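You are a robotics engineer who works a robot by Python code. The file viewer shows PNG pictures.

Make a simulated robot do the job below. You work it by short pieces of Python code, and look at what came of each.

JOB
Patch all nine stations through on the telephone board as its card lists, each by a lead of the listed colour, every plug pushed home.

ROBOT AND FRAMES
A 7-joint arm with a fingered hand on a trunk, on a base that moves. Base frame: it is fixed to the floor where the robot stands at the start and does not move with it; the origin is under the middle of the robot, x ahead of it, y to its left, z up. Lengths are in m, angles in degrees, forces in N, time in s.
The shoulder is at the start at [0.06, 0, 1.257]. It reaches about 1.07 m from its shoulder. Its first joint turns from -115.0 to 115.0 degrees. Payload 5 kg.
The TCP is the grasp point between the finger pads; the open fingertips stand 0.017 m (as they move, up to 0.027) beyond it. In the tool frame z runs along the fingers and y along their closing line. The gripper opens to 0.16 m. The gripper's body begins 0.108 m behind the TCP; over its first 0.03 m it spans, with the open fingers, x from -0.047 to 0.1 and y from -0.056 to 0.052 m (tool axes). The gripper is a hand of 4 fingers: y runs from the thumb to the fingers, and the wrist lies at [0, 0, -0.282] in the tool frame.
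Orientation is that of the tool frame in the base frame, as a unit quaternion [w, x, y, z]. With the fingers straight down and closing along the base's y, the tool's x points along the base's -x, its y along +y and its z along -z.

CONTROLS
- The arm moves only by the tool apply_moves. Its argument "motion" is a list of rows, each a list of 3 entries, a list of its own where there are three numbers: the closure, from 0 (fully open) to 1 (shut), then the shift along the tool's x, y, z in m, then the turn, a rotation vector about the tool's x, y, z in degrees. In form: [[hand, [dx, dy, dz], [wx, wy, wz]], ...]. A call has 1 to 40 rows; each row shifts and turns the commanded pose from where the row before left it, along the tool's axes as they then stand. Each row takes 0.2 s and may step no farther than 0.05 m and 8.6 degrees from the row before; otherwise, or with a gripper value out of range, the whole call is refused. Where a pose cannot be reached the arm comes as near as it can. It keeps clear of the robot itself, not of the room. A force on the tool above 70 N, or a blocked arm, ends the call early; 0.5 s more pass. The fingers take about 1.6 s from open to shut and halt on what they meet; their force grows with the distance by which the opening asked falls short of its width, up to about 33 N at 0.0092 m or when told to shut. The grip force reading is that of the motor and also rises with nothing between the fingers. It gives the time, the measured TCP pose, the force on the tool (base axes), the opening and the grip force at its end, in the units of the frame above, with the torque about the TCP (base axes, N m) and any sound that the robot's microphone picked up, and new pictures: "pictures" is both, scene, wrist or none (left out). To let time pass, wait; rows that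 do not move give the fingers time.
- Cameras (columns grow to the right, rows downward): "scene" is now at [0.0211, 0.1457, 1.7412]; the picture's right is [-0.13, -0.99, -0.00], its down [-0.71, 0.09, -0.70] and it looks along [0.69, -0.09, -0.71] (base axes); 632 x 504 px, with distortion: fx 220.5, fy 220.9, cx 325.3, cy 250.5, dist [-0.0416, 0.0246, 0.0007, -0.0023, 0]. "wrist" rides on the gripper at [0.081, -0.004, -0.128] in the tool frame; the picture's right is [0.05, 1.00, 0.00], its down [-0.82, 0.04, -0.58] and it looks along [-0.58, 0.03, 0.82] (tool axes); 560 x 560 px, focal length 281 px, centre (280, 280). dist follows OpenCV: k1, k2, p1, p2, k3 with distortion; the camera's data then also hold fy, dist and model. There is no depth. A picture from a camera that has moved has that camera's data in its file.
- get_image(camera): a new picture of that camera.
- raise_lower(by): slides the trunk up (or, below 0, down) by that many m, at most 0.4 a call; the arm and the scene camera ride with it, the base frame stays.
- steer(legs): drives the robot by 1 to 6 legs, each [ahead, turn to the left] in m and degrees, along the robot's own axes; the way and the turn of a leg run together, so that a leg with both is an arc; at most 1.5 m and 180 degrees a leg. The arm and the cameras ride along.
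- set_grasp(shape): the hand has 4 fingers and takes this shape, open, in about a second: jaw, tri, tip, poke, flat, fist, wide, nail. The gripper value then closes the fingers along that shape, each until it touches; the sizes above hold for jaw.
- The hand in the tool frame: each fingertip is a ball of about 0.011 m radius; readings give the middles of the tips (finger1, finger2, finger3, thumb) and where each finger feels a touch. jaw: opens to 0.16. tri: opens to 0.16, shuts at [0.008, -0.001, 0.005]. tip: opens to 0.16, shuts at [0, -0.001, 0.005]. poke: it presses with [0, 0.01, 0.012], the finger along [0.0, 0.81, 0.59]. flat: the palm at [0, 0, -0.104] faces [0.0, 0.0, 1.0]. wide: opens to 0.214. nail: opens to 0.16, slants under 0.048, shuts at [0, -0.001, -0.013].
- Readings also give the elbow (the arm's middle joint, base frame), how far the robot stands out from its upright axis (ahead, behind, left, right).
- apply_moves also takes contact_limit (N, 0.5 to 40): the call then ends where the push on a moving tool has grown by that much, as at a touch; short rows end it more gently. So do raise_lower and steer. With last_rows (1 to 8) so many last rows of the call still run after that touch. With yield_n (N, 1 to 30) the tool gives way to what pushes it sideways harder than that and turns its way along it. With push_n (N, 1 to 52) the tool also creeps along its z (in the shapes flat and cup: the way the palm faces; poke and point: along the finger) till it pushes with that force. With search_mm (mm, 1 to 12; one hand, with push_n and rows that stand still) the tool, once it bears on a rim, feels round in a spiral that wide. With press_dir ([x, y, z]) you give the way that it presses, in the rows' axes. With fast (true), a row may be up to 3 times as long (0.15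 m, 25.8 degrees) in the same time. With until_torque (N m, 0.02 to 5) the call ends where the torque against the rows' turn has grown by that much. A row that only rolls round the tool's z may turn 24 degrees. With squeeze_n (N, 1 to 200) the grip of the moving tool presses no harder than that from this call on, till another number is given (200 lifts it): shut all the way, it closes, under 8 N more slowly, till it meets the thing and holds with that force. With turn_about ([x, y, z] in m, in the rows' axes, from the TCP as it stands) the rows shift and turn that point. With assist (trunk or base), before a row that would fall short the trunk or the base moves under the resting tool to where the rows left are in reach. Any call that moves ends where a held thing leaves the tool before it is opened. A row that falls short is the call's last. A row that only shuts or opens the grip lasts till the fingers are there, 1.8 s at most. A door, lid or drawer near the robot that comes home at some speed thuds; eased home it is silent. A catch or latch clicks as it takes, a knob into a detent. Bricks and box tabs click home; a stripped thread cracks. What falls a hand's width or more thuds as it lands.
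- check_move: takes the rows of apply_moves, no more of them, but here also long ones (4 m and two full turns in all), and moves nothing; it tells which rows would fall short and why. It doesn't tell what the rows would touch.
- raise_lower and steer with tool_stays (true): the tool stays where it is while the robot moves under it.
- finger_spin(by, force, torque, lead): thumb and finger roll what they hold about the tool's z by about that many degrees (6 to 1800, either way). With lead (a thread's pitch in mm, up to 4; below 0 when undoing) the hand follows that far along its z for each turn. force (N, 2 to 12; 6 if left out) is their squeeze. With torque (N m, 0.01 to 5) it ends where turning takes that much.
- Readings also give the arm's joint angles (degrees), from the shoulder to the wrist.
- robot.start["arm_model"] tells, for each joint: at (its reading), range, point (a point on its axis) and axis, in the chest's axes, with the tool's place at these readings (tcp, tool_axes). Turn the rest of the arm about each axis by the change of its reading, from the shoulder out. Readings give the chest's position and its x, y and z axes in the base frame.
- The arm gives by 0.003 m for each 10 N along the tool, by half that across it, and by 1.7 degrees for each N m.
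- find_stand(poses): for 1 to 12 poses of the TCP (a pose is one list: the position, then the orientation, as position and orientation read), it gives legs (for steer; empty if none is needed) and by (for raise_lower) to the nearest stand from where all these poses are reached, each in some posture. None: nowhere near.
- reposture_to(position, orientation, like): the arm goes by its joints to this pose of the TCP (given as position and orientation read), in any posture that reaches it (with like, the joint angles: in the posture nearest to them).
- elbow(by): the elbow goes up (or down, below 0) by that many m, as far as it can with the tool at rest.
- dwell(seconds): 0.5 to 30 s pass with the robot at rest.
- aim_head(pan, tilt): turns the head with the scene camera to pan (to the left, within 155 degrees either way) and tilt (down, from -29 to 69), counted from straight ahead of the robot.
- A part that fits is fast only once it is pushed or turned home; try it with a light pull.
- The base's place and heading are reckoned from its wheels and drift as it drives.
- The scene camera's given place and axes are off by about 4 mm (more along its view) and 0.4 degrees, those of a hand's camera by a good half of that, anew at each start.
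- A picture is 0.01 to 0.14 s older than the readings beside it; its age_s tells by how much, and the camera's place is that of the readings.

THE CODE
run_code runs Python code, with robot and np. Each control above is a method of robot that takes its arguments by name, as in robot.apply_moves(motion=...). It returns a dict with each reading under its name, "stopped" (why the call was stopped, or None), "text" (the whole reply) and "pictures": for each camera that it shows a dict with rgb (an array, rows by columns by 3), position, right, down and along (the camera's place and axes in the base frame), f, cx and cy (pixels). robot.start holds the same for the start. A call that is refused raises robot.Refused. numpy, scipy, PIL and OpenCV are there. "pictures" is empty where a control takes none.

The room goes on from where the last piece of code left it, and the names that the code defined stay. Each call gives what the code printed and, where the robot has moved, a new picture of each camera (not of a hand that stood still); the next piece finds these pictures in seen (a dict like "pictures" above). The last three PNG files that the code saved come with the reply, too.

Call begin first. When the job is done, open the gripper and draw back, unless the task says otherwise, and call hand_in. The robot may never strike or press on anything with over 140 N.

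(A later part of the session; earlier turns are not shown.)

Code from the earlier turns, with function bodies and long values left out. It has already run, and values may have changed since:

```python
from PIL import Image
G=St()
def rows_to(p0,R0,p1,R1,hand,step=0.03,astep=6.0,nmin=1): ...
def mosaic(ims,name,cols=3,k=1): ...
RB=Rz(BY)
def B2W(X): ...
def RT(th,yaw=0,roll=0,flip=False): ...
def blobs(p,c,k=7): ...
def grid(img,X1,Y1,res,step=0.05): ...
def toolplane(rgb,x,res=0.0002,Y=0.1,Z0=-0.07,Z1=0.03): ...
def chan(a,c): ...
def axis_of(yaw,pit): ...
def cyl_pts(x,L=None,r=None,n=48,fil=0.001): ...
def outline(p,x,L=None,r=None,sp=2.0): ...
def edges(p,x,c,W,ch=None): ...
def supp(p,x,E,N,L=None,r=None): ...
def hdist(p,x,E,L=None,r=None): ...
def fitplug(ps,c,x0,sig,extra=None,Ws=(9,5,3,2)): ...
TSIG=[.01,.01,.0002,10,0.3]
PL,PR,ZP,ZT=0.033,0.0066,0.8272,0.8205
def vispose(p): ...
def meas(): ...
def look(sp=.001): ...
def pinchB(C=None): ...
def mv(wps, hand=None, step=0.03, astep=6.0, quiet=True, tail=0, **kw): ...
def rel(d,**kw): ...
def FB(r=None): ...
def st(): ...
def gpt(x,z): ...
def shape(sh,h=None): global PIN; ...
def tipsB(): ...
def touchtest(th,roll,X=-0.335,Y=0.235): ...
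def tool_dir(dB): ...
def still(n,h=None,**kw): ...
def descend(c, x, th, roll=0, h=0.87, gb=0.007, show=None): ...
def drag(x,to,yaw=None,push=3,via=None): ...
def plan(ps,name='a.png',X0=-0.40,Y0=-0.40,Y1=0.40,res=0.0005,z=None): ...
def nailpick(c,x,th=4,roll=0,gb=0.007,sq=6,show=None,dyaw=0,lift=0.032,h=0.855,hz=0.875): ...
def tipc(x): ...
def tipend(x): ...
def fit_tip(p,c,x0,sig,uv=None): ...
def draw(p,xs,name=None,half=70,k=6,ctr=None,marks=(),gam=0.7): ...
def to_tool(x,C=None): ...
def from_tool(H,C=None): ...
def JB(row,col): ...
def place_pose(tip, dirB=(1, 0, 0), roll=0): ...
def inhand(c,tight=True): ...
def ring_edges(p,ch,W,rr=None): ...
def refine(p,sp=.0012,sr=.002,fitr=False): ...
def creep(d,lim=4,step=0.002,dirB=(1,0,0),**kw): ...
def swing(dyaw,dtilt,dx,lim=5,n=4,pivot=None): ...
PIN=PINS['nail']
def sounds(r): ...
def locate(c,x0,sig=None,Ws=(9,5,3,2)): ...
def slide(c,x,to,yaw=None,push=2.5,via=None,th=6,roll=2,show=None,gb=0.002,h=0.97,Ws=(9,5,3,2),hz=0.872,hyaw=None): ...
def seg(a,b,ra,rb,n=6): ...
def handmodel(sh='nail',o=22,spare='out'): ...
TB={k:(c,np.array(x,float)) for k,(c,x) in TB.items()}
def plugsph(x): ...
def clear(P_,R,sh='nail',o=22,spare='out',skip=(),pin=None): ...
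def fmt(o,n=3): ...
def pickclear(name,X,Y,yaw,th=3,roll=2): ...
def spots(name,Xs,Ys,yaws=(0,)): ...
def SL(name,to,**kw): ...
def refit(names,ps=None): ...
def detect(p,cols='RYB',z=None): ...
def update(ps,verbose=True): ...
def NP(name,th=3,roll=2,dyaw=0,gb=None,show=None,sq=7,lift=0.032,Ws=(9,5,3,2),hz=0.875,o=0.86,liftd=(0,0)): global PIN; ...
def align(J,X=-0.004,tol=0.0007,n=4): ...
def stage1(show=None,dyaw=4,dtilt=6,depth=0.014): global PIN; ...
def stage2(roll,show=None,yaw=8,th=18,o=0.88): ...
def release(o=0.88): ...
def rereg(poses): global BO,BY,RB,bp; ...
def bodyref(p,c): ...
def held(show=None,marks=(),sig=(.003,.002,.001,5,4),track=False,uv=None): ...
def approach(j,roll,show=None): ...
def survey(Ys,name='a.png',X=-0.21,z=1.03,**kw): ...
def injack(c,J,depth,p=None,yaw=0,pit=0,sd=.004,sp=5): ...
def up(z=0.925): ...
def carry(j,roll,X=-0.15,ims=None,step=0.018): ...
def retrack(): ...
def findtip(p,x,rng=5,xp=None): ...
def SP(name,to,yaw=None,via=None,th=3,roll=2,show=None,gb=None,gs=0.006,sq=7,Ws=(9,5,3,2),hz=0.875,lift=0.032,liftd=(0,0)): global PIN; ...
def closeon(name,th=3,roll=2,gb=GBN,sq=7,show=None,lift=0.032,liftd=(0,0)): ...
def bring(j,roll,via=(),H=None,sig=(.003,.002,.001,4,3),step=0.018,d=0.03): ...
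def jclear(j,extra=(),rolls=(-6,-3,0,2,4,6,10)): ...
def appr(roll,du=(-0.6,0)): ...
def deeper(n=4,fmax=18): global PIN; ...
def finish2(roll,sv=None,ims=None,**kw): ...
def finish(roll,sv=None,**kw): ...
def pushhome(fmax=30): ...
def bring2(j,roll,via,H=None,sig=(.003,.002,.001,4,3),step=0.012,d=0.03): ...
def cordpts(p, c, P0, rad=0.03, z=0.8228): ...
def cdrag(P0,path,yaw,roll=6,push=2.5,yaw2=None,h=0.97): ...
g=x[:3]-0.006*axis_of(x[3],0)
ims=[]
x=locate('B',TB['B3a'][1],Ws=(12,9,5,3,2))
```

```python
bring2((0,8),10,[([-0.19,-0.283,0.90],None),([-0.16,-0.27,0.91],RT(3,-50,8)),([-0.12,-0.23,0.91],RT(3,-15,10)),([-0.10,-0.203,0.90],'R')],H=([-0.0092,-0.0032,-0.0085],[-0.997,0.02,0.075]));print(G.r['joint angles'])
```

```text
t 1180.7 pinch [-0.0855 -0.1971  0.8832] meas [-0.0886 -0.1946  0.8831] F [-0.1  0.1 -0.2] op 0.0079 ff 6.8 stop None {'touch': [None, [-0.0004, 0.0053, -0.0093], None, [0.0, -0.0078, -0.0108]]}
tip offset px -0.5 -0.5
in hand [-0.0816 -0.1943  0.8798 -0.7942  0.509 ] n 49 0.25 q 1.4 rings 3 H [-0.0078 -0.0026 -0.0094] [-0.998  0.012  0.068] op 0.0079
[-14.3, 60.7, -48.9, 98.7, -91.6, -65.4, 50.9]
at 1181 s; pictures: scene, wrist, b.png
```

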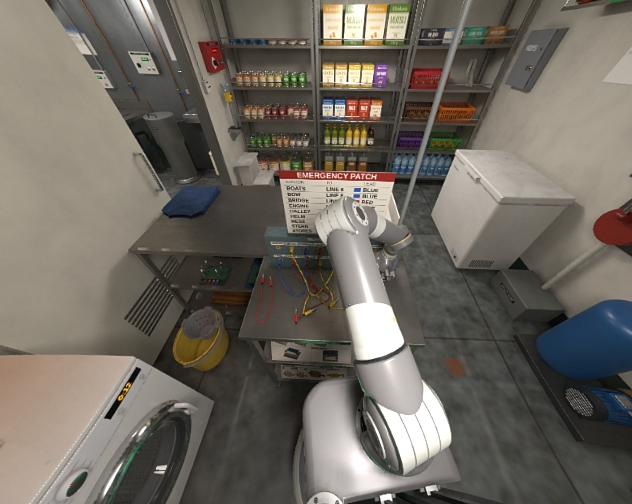

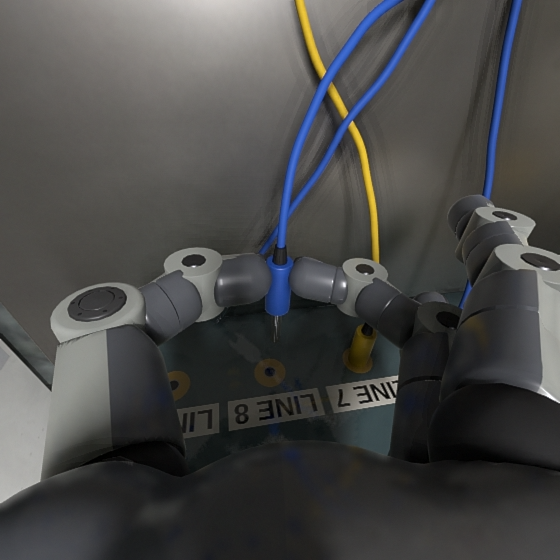

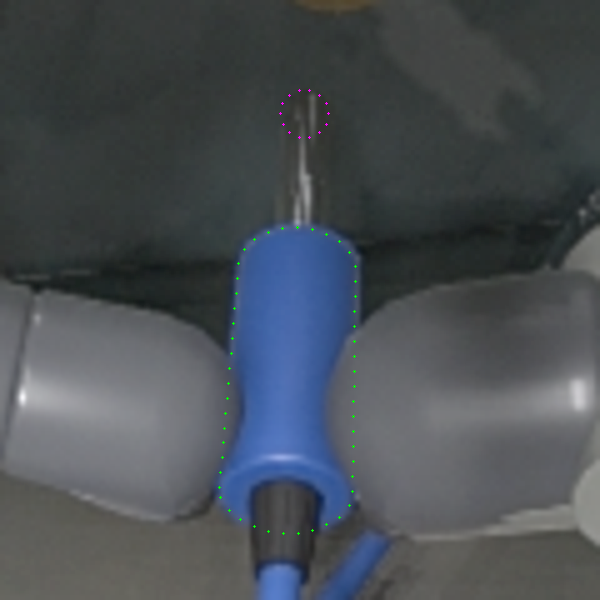

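```python
appr(10,du=(-0.5,0.3))
```

```text
in hand [-0.0824 -0.1946  0.8805 -1.132   0.4761] n 49 0.22 q 0.0 rings 1 H [-0.0074 -0.0026 -0.0099] [-0.998  0.006  0.068] op 0.0079
body shift px [ 0.1  0.  -0.1  0.1] n 50
tip [-0.0063 -0.1986  0.8792] J [ 0.     -0.1983  0.8794] rings 3 38
[[0.0303, 0.0934, 0.0047], [-0.0005, 0.0125, -0.012], [-0.0299, 0.0944, 0.0031], [0.0001, -0.0178, -0.014]] [-11.8, 63.1, -48.2, 91.6, -93.3, -68.1, 55.2] [ 0.2  0.  -0.3]
at 1183 s; pictures: scene, wrist, b.png
```

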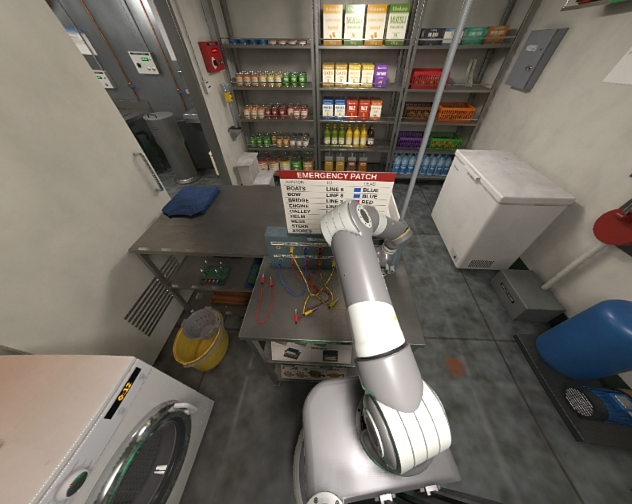

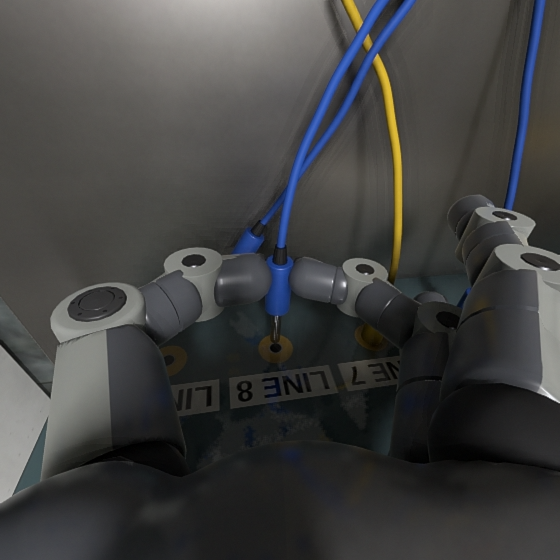

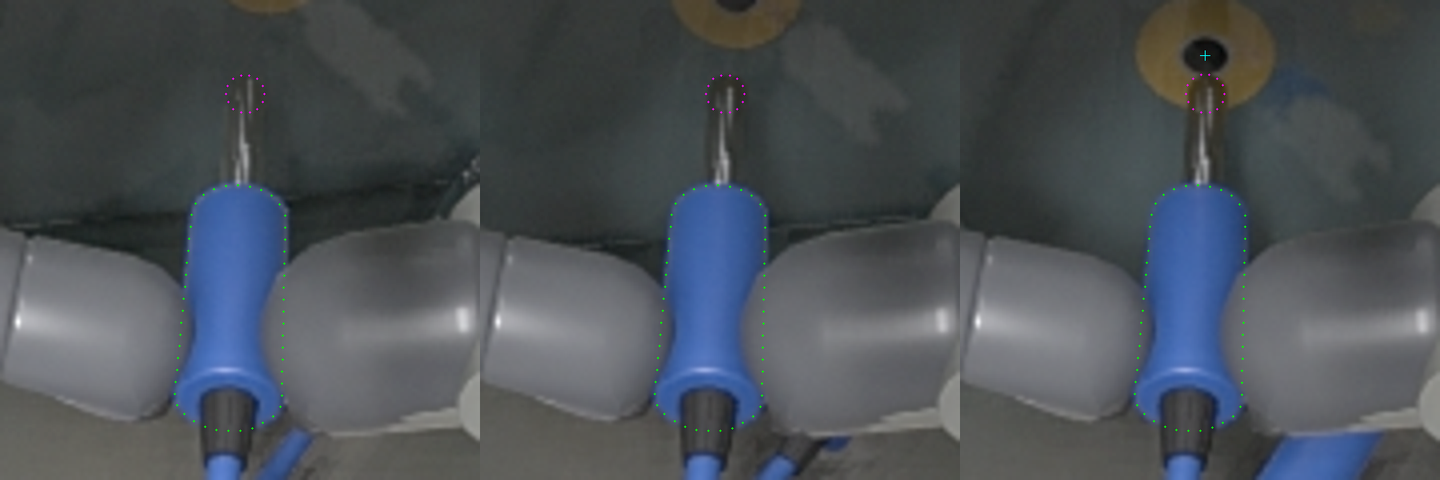

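```python
finish(10,[-0.02,-0.22])
```

```text
aligned [-6.3 -0.2 -0.2] [-0.1 -0.1] rings 3 0
fed [ 5.5  0.5 -0.4] F [ 0.5 -0.3  1.2] [None, [-0.0003, 0.0051, -0.0093], None, [-0.0001, -0.0082, -0.0113]]
t 1188.3 pinch [-0.0413 -0.1982  0.8786] meas [-0.0413 -0.1982  0.8786] F [ 0.9 -0.1  4. ] op 0.0058 ff 14.8 stop stopped in row 10: the force on the tool changed by as much as was asked; the commanded pose now lies on the row's line, as far along as the tool got {'touch': [None, [0.0013, 0.0049, -0.0105], None, [-0.001, -0.0066, -0.0106]]}
t 1188.3 pinch [-0.0413 -0.1982  0.8786] meas [-0.0413 -0.1982  0.8786] F [ 0.9 -0.1  4. ] op 0.0058 ff 14.8 stop stopped in row 10: the force on the tool changed by as much as was asked; the commanded pose now lies on the row's line, as far along as the tool got {'touch': [None, [0.0013, 0.0049, -0.0105], None, [-0.001, -0.0066, -0.0106]]}
in jack: depth 13.2 yaw 0.5 pitch 0.0 n 39 0.24 pinch [-0.0413 -0.1986  0.8795]
in jack: depth 13.6 yaw -0.4 pitch 0.0 n 68 0.04 pinch [-0.0423 -0.1981  0.8815]
at boot [-0.4  0.4  0.5] rings 3 F [-0.1 -0.4  0. ] None
t 1192.6 pinch [-0.0569 -0.1979  0.8802] meas [-0.058  -0.1992  0.8794] F [-0.5 -0.2  0.2] op 0.0018 ff 22.0 stop None {'touch': [None, [-0.0001, 0.002, -0.0114], None, [-0.0059, -0.0072, -0.0112]]}
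push -55.0:-3 -53.5:-7 -52.9:-12 -52.7:-14 -52.3:-18 -46.1:-12 -44.3:-15 -44.2:-17 -40.9:-17*snap -40.7:-22 F [-21.6  -1.2   2. ] op 0.0016 [None, [-0.0003, 0.0023, -0.0127], None, [-0.0062, -0.0071, -0.0123]]
HOME (0, 8) ('B3a', 'B')
B2b -> [ -0.041  -0.213 -30.204]
B3b -> [ -0.316  -0.262 -27.136]
seen ['B2b', 'B3b', 'R3a', 'Y1a', 'Y3a']
at 1208 s; pictures: scene, wrist, b.png, a.png
```

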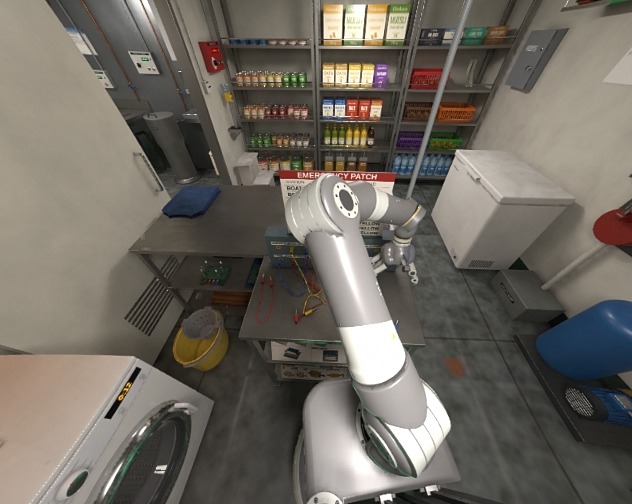

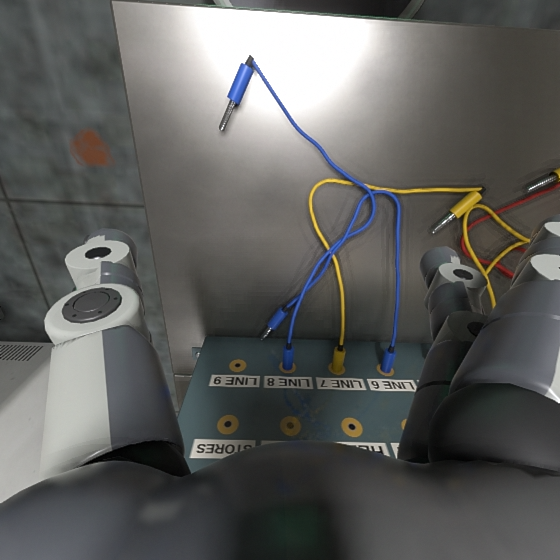

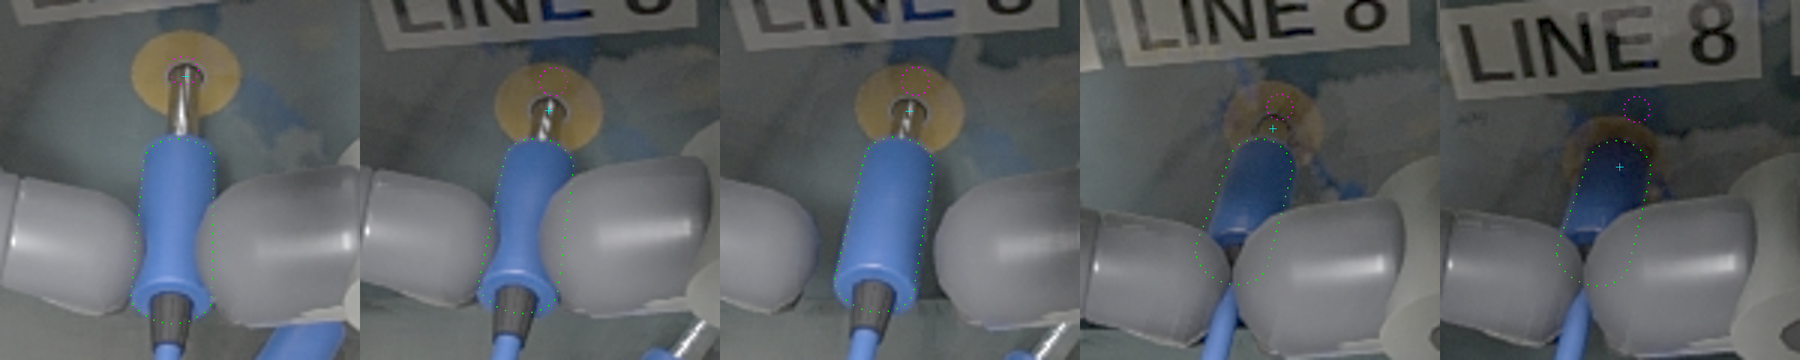

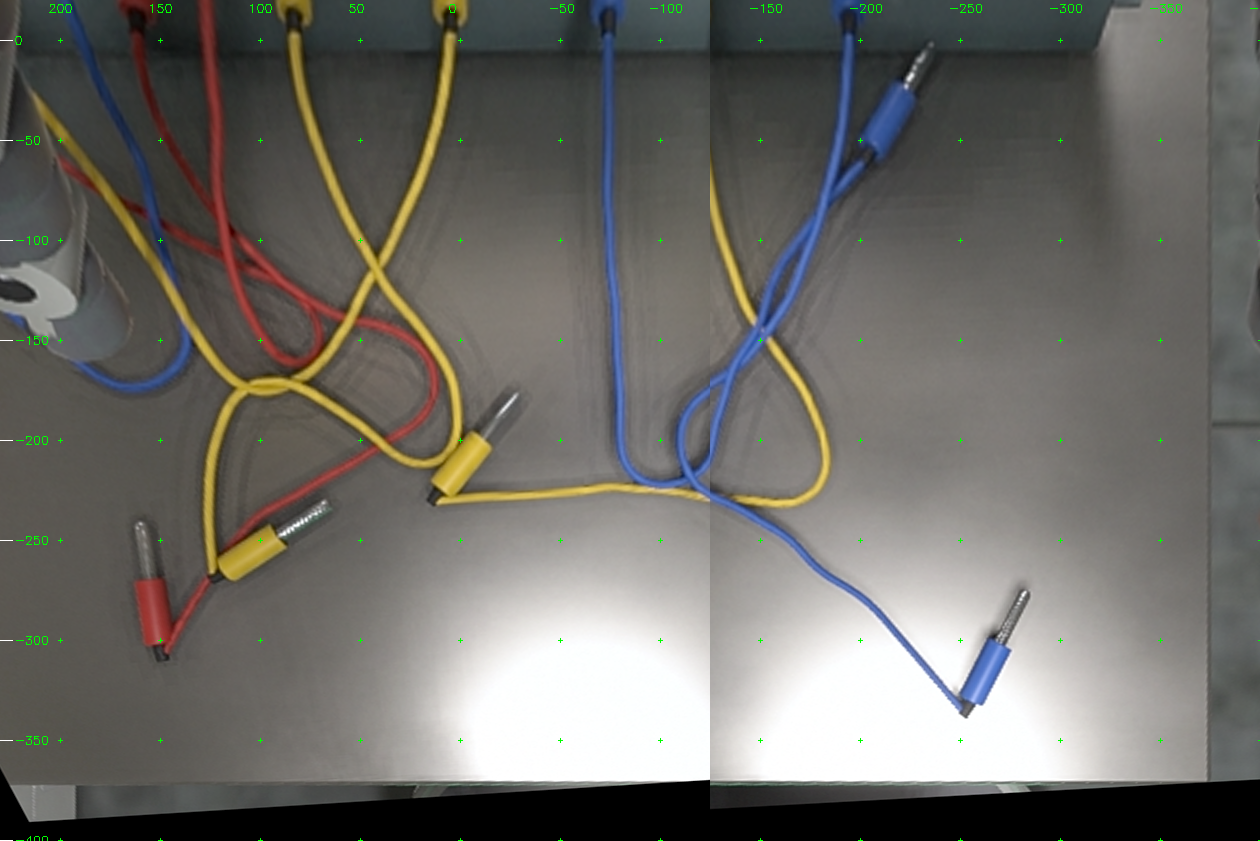

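```python
shape('tip');R=RT(30,60,8)
c0=np.array([-0.074,-0.192]);o=0.0135*np.array([-np.sin(np.radians(60)),np.cos(np.radians(60))])
Pf=np.r_[c0+o,0.838]
print(fmt(clear(Pf,R,sh='tip',o=5,skip=('B2b',)),5),fmt(clear(Pf+[-0.015,-0.03,0.03],R,sh='tip',o=20,skip=('B2b',)),5))
print(robot.check_move(motion=rows_to(*G.C,B2W(Pf+[-0.025,-0.045,0.05])-R@PIN,R,0.8,0.05,8))['text'][:300])
mv([([-0.17,-0.26,0.97],RT(10,30,4)),(Pf+[-0.025,-0.045,0.05],R)],hand=0.8,step=0.025,tail=2);p=look();print(p['nm'],G.r['joint angles'])
x,i=fitplug(p,'B',TB['B2b'][1],TSIG,Ws=(9,5,3,2));print(x,i['n'])
draw(p,[x],'b.png',half=110,k=5,marks=[np.r_[c0,0.824]])
```

```text
[(16, 'thumb', '(0, 8)'), (32, 'thumb', 'panel'), (39, 'palm', 'panel'), (59, 'finger', '(0, 8)'), (66, 'thumb', '(0, 7)')] [(36, 'thumb', '(0, 8)'), (42, 'thumb', 'panel'), (54, 'palm', 'panel'), (65, 'finger', '(0, 8)'), (88, 'thumb', '(0, 7)')]
every row is in reach
fingertips at the last pose, as now bent (base frame): [[0.437, -0.139, 0.906], [0.487, -0.133, 0.897], [0.474, -0.102, 0.936], [0.626, -0.25, 0.873]]
8 [10.2, 54.9, -33.5, 98.2, -89.3, -76.0, -19.4]
[ -0.0402  -0.2128   0.8272 -28.394    0.0074] 55
at 1212 s; pictures: scene, wrist, b.png
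```

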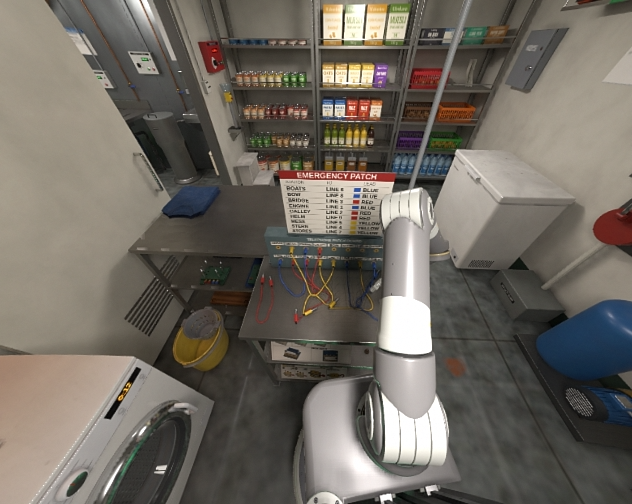

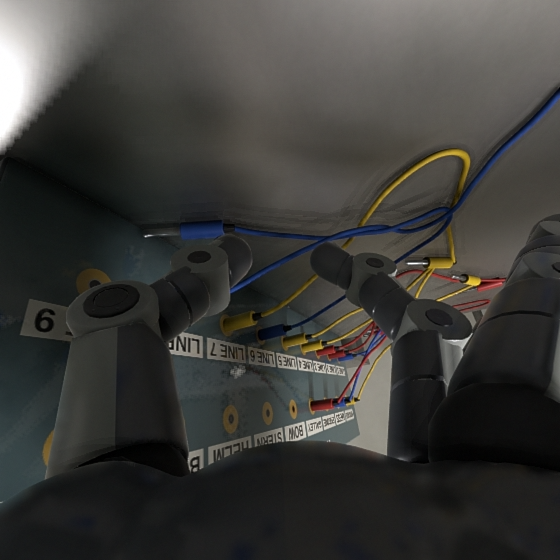

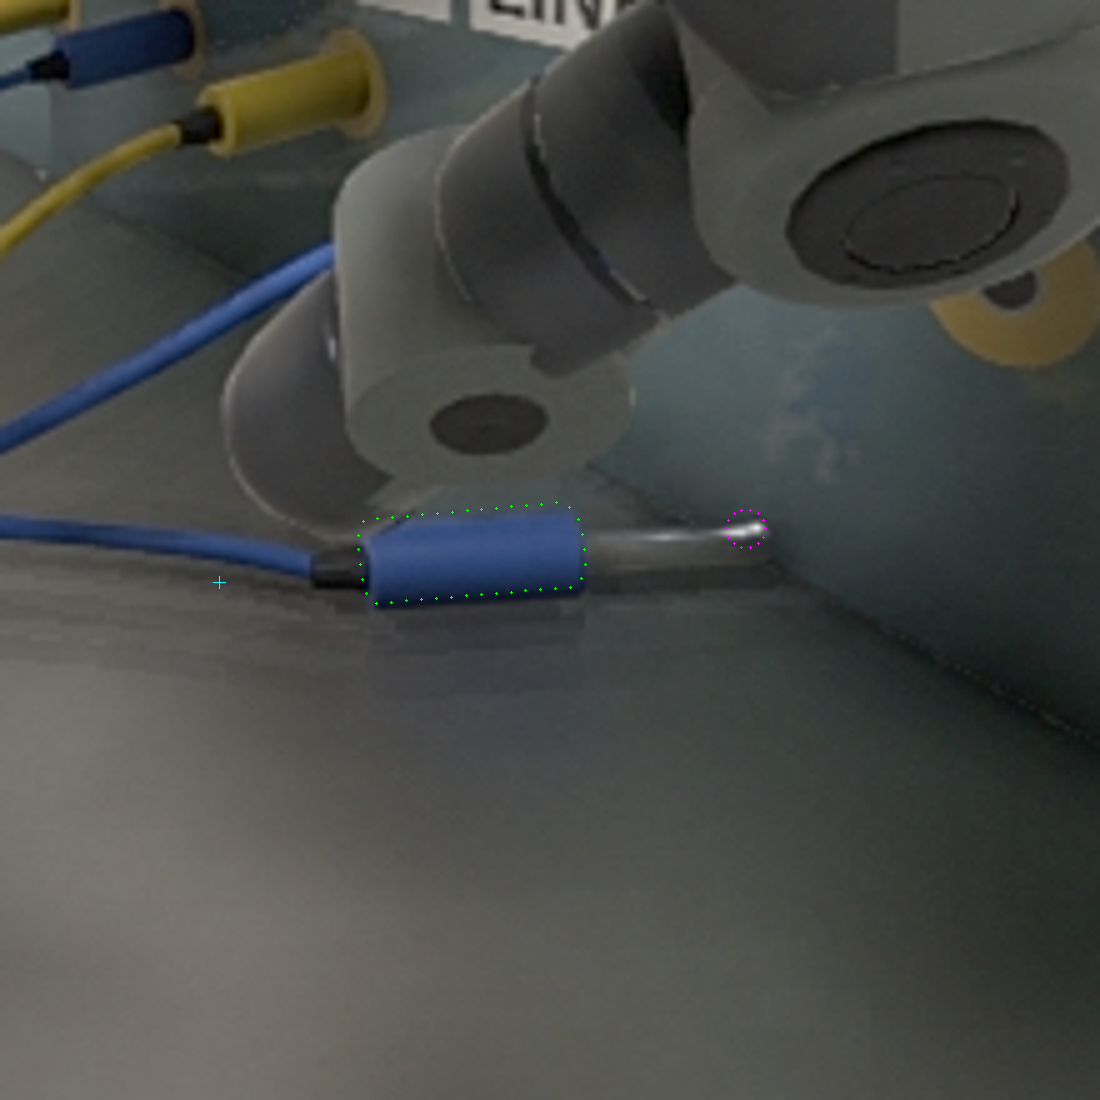

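```python
c0=np.array([-0.073,-0.1893]);Pf=np.r_[c0+o,0.838]
mv([(Pf+[-0.012,-0.022,0.016],R)],hand=0.97,step=0.008,tail=2);look()
mv([(Pf+[0,0,0.010],R)],step=0.004,contact_limit=4,tail=1);look();im1=G.p['rgb'].copy()
mv([(Pf+[0,0,-0.008],R)],step=0.002,contact_limit=3)
dn=tool_dir([0,0,-1]);still(4,push_n=2.5,press_dir=dn);st();z=pinchB()[2];P0=pinchB()
r=mv([(P0+[-0.012,-0.02,0],None),(P0+[-0.05,-0.055,0],None),(P0+[-0.10,-0.075,0],None)],step=0.006,push_n=2.5,press_dir=dn,tail=1);G.C=meas();st()
rel([0,-0.003,0.012],step=0.006);rel([0,-0.01,0.03],step=0.015,hand=0.8,tail=1);look()
Image.fromarray(im1).save('b.png')
up(0.95);survey([-0.22])
```

```text
t 1218.0 pinch [-0.0836 -0.1821  0.8383] meas [-0.0836 -0.1821  0.8383] F [0.  0.5 1.5] op 0.0047 ff 0.1 stop stopped in row 7: the force on the tool changed by as much as was asked; the commanded pose now lies on the row's line, as far along as the tool got {}
t 1219.3 pinch [-0.0838 -0.1821  0.8382] meas [-0.0838 -0.1821  0.8382] F [-0.2 -0.   1.9] op 0.0052 ff 0.1 stop None {}
t 1224.3 pinch [-0.1835 -0.257   0.8398] meas [-0.1835 -0.257   0.8398] F [ 0.3 -0.1  1.2] op 0.0047 ff 0.1 stop None {}
at 1231 s; pictures: scene, wrist, b.png, a.png
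```

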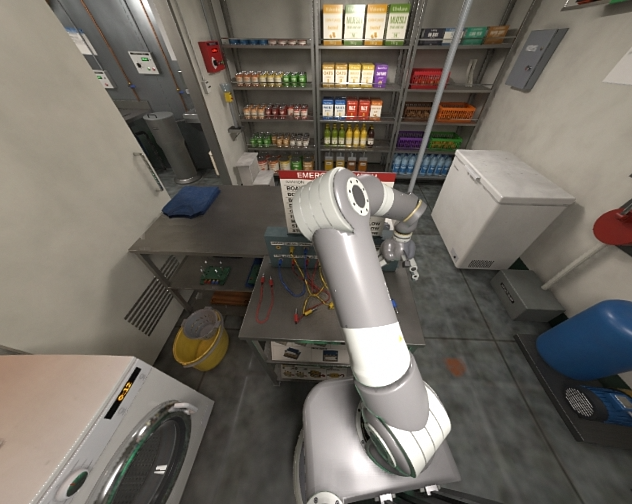

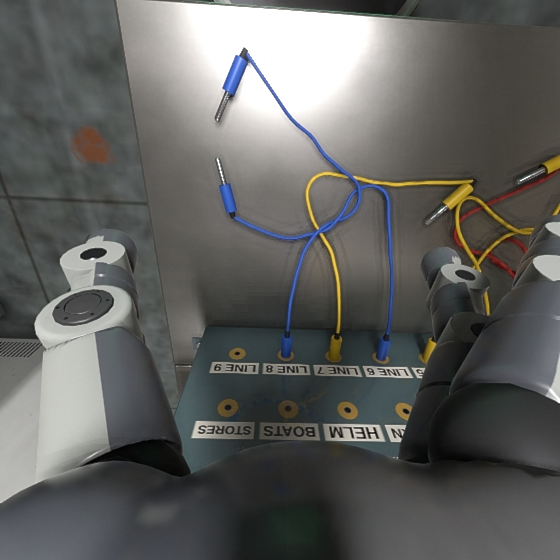

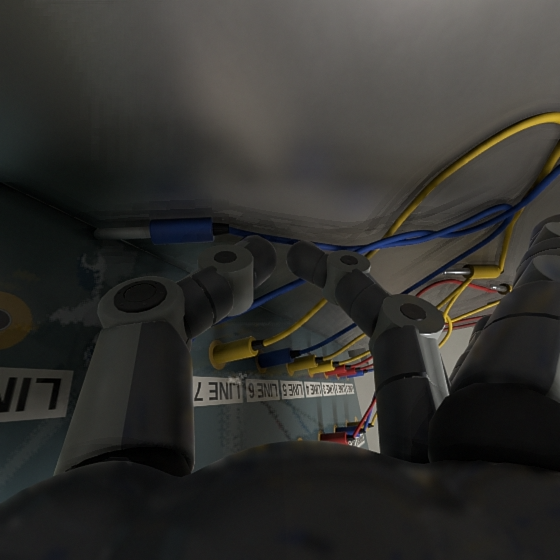

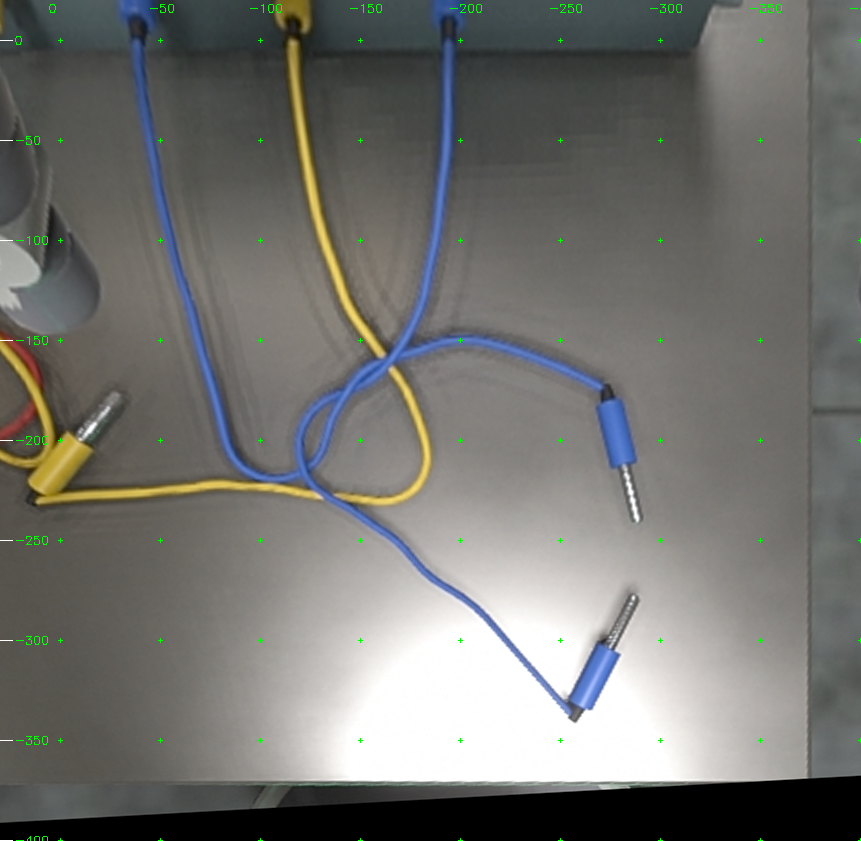

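```python
TB['B2b']=('B',np.array([-0.195,-0.279,ZP,-167,0]));TB['B3b']=('B',np.array([-0.318,-0.266,ZP,-27,0]))
print(fmt(pickclear('B3b',-0.313,-0.25,-70)))
ims=[];shape('nail')
mv([([-0.30,-0.26,0.93],RT(3,-27,2))],hand=0.7,step=0.03,tail=1);look()
ok=SP('B3b',[-0.313,-0.25],yaw=-74,show=ims)
print(ok,G.r['joint angles'])
if ok: held(ims)
mosaic(ims,'b.png',cols=4,k=0.7)
```

```text
[(33, 'f3', 'B2b'), (35, 'f3', 'B2b'), (48, 'f3', 'B2b')]
plug [ -0.3179  -0.2674   0.8272 -27.0466  -0.0021] 58 0.02 rings 0
t 1239.1 pinch [-0.3218 -0.2619  0.8371] meas [-0.3218 -0.2619  0.8371] F [-0.4  0.2  0.5] op 0.0074 ff 0.1 stop stopped in row 10: the force on the tool changed by as much as was asked; the commanded pose now lies on the row's line, as far along as the tool got {'touch': [None, [0.0002, 0.0064, -0.0067], None, [0.0001, -0.0062, -0.0057]]}
t 1239.8 pinch [-0.3204 -0.2627  0.8372] meas [-0.3204 -0.2627  0.8372] F [ 0.  -0.4  2.2] op 0.0069 ff 0.1 stop None {'touch': [None, [-0.0011, 0.0053, -0.0058], None, [-0.0022, -0.0056, -0.0048]]}
t 1243.4 pinch [-0.3101 -0.2451  0.8369] meas [-0.3101 -0.2451  0.8369] F [-1.4  1.2  4.2] op 0.0067 ff 0.1 stop None {'touch': [None, [-0.0019, 0.0058, -0.005], None, [0.0018, -0.007, -0.0052]]}
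t 1246.1 pinch [-0.3105 -0.244   0.8316] meas [-0.3105 -0.244   0.8316] F [-0.2 -0.4  1.5] op 0.0198 ff 0.1 stop None {'touch': [None, None, None, [0.0006, -0.0225, -0.0016]]}
now [ -0.3132  -0.2493   0.8272 -64.4594   0.0016] 15 0.12
poor fit
False [-10.5, 48.9, -38.0, 135.3, -81.1, -29.4, 74.7]
at 1246 s; pictures: scene, wrist, b.png
```

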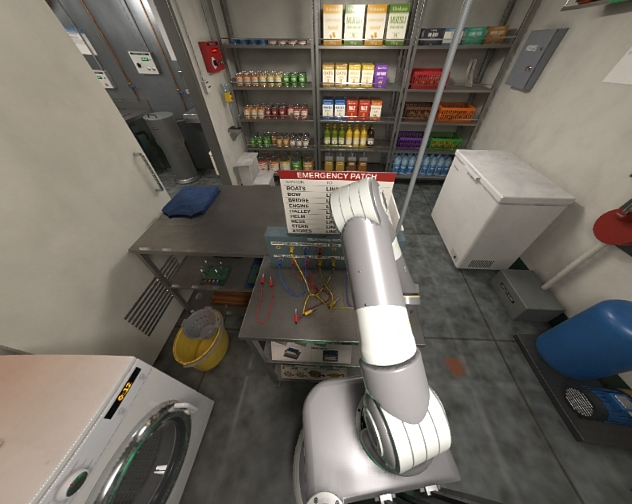

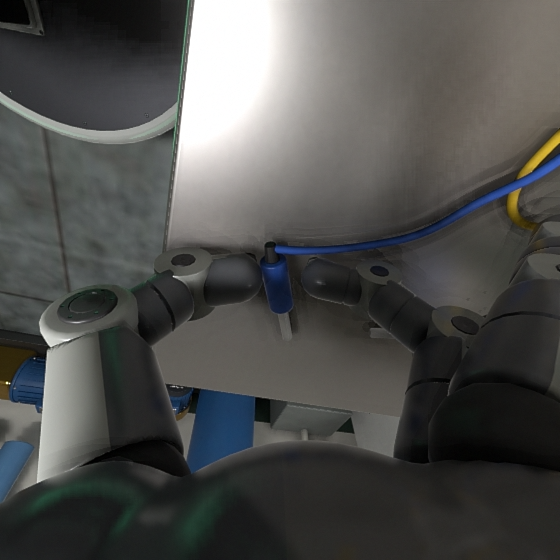

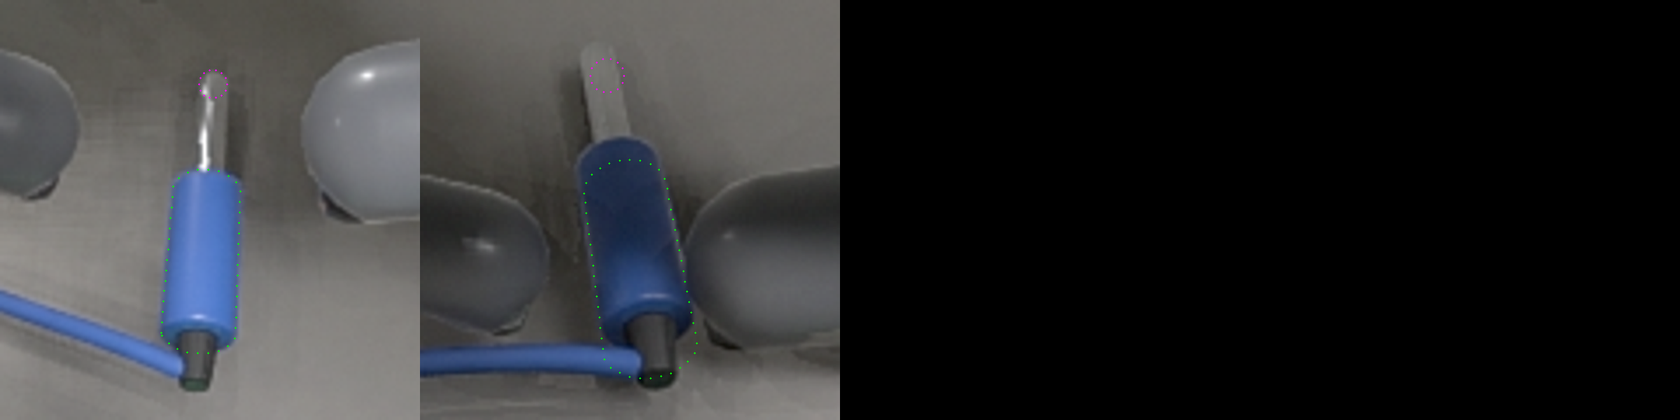

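```python
p=dict(G.p);p['rgb']=np.clip(G.p['rgb'].astype(float)*2.2,0,255).astype(np.uint8)
for k in list(p):
    if k.startswith('_') and k!='_n': del p[k]
x0=TB['B3b'][1].copy();x0[:3]+=0.003*axis_of(x0[3],0)
x,i=fitplug(p,'B',x0,TSIG,Ws=(9,5,3,2));print(x,i['n'],i['med'],to_tool(x))
draw(p,[x],'b.png',half=60,k=5,gam=1)
```

```text
[ -0.3108  -0.2536   0.8273 -63.0472   0.0552] 65 0.2520390469804852 (array([-0.0083, -0.0031, -0.0075]), array([-0.9798,  0.1907,  0.0604]))
at 1246 s; pictures: b.png
```

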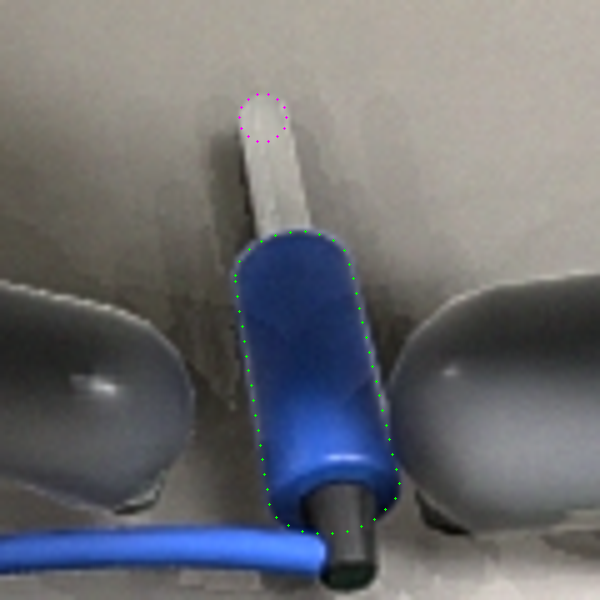

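```python
def bright(p,g):
    q=dict(p);q['rgb']=np.clip(p['rgb'].astype(float)*g,0,255).astype(np.uint8);return q
def locate(c,x0,sig=None,Ws=(9,5,3,2)):
    p=look();x,i=fitplug(p,c,x0,sig or TSIG,Ws=Ws)
    if i['n']<50:
        x2,i2=fitplug(bright(p,2.2),c,x0,sig or TSIG,Ws=Ws)
        if i2['n']>i['n']+3: x,i=x2,i2
    G.fit=i
    return x
TB['B3b']=('B',x);ims=[]
ok=closeon('B3b',gb=0.009,show=ims);print(ok)
if ok: held(ims)
mosaic(ims,'b.png',cols=3,k=0.7)
```

```text
in tool [-0.0083 -0.0031 -0.0075] dx -0.0007 dyaw 11.0 z 0.8321
in tool [-0.0084 -0.0031 -0.0078] dx -0.0006 dyaw 11.1 z 0.8318
not closing
False
at 1249 s; pictures: scene, wrist, b.png
```

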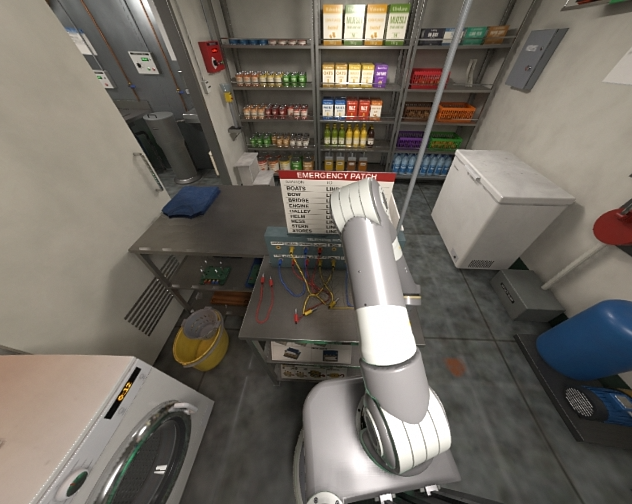

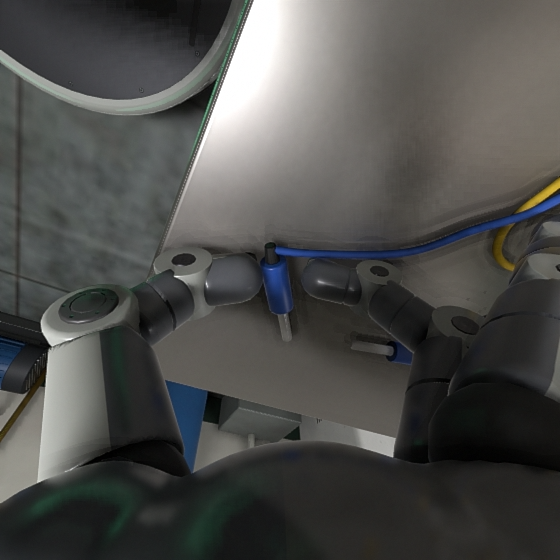

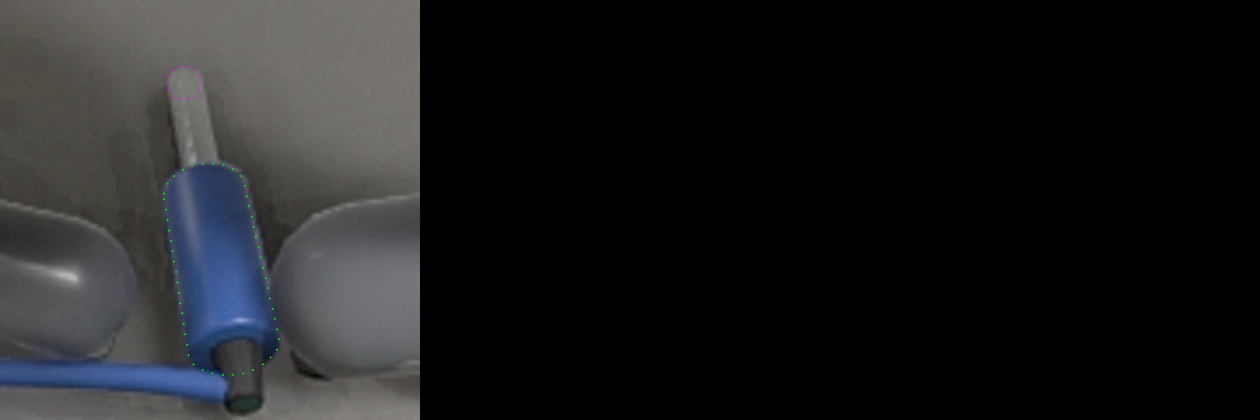

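```python
def closenow(name,sq=7,lift=0.032):
    c,x=TB[name];H=to_tool(x);dn=tool_dir([0,0,-1])
    still(1,h=1.0,push_n=3.5,press_dir=dn,squeeze_n=sq);st()
    a=G.C[1].T@(RB@axis_of(x[3],0));a[1]*=0.3;a/=np.linalg.norm(a);G.H=(np.array([0,-0.0025,-0.0088])+a*(-H[0][0]-0.001),a)
    r=rel([0,0,lift],step=0.008);st()
    if r['stopped'] or r['opening']<0.004: print('LOST');return False
    G.held=(name,c);del TB[name];return True
ims=[];ok=closenow('B3b')
if ok: held(ims);mosaic(ims,'b.png',cols=1)
```

```text
t 1250.7 pinch [-0.3099 -0.2414  0.8325] meas [-0.3099 -0.2414  0.8325] F [2.4 1.3 7.8] op 0.0087 ff 7.4 stop None {'touch': [None, [-0.0008, 0.0043, -0.01], [-0.0294, 0.1063, 0.0068], [0.0022, -0.009, -0.0111]]}
t 1252.2 pinch [-0.3099 -0.2414  0.8645] meas [-0.3107 -0.2422  0.8618] F [-0.1  0.3  0. ] op 0.0087 ff 7.1 stop None {'touch': [None, [-0.0006, 0.005, -0.0105], None, [0.0023, -0.0082, -0.0115]]}
tip offset px 0.5 -1.0
in hand [ -0.308   -0.2484   0.8585 -53.5867  -0.654 ] n 29 0.22 q 1.77 rings 0 H [-0.0074 -0.0018 -0.0082] [-0.984  0.164  0.068] op 0.0087
at 1252 s; pictures: scene, wrist, b.png
```

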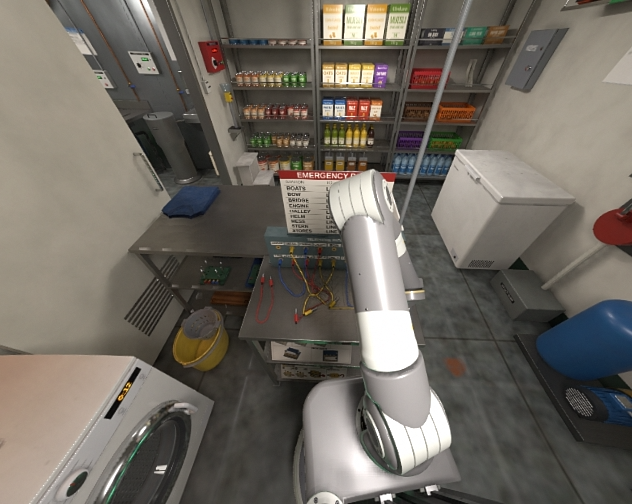

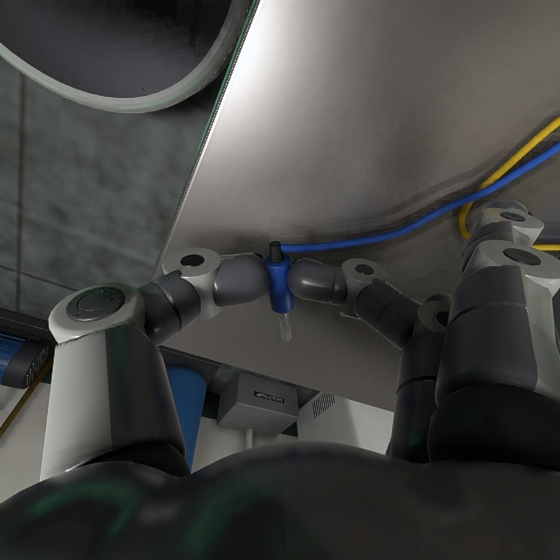

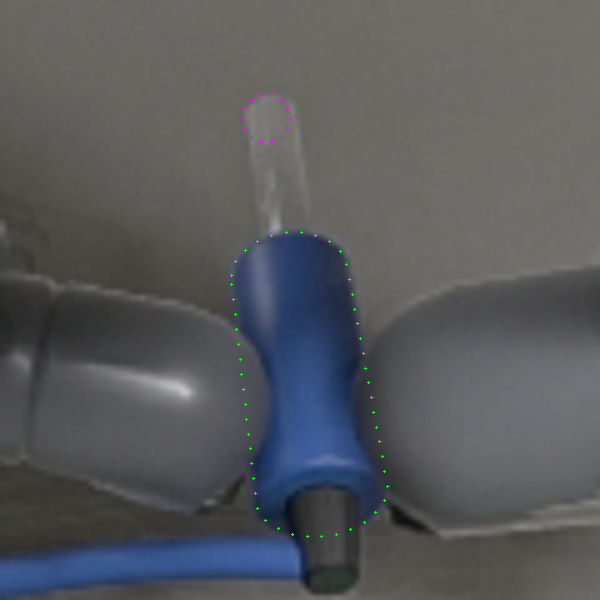

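```python
ims=[]
still(4,squeeze_n=13);st();held(ims)
still(4,squeeze_n=7);st();held(ims)
mosaic(ims,'b.png',cols=2,k=0.8)
```

```text
t 1253.1 pinch [-0.3113 -0.2415  0.8627] meas [-0.3104 -0.2426  0.8613] F [-0.3  0.  -0.2] op 0.006 ff 11.8 stop None {'touch': [None, [-0.0012, 0.005, -0.0104], None, [0.0004, -0.0081, -0.0107]]}
tip offset px -1.5 1.25
in hand [ -0.3055  -0.2476   0.8579 -66.1935  -4.6018] n 26 0.21 q 1.22 rings 0 H [-0.0074  0.0006 -0.0079] [-0.99  -0.057  0.128] op 0.006
t 1254.0 pinch [-0.311  -0.2418  0.8621] meas [-0.3105 -0.2426  0.8613] F [-0.1 -0.3  0. ] op 0.006 ff 7.4 stop None {'touch': [None, [-0.0006, 0.0051, -0.0092], None, [0.0014, -0.0083, -0.0099]]}
tip offset px 0.75 2.5
in hand [ -0.306   -0.2473   0.8579 -66.2929  -3.4998] n 25 0.3 q 1.19 rings 0 H [-0.0069  0.0004 -0.008 ] [-0.992 -0.058  0.109] op 0.006
at 1254 s; pictures: scene, wrist, b.png
```

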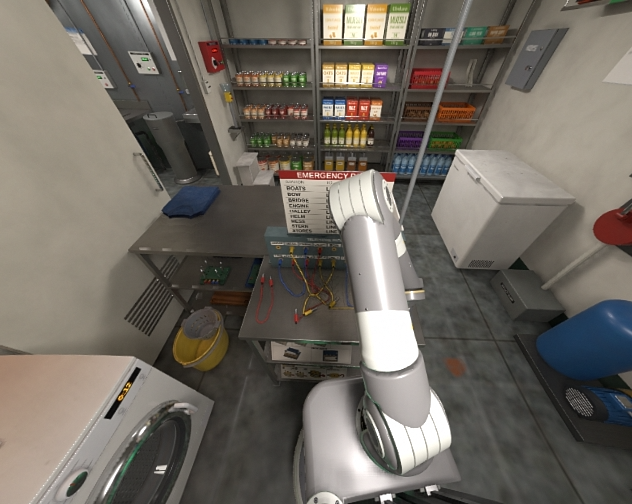

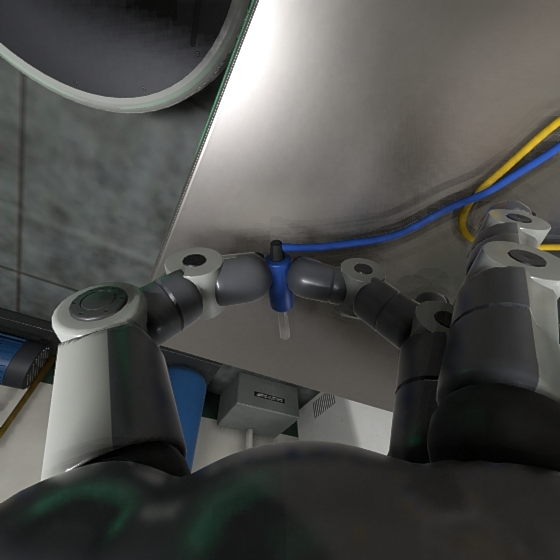

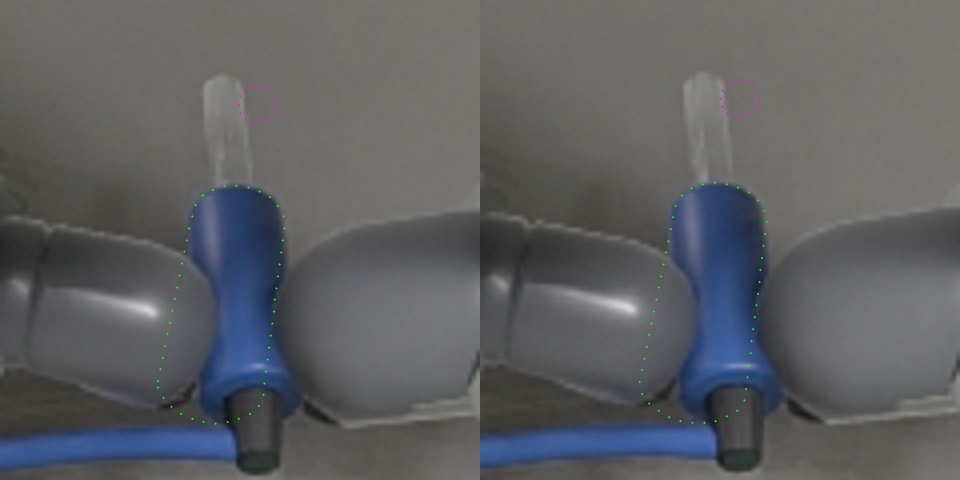

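```python
def putdown(P_,R,o=0.85):
    name,c=G.held
    mv([(np.r_[P_[:2],max(0.85,min(pinchB()[2],0.87))],R),(np.r_[P_[:2],0.845],R)],step=0.008,astep=4,tail=1)
    mv([(np.r_[P_[:2],0.826],R)],step=0.002,contact_limit=2.5)
    x=from_tool(G.H);x[2]=ZP;x[4]=0
    still(1,h=o);still(2);G.C=meas();st()
    x=locate(c,x);TB[name]=(c,x);G.held=None;print('down',x.round(4),G.fit['n']);return x
a=np.array([-0.99,0.12,0.068]);G.H=(np.array([-0.0074,-0.0018,-0.0085]),a/np.linalg.norm(a))
x=putdown([-0.315,-0.215],RT(3,-92,4));print(to_tool(x))
draw(bright(G.p,1.8),[x],'b.png',half=60,k=5,gam=1)
```

```text
t 1258.2 pinch [-0.316  -0.2187  0.8383] meas [-0.316  -0.2187  0.8383] F [ 0.3 -0.5  1.9] op 0.0064 ff 6.6 stop stopped in row 6: the force on the tool changed by as much as was asked; the commanded pose now lies on the row's line, as far along as the tool got {'touch': [None, [-0.0013, 0.0048, -0.0086], [-0.03, 0.0939, 0.0126], [0.0009, -0.0078, -0.0095]]}
t 1259.9 pinch [-0.3162 -0.2187  0.8377] meas [-0.3162 -0.2187  0.8377] F [-0.1 -0.2  0. ] op 0.0243 ff 0.1 stop None {}
down [ -0.3195  -0.2287   0.8272 -71.7782   0.0187] 60
(array([-0.0095, -0.0047, -0.0028]), array([-0.9362,  0.3432,  0.0754]))
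at 1260 s; pictures: scene, wrist, b.png
```

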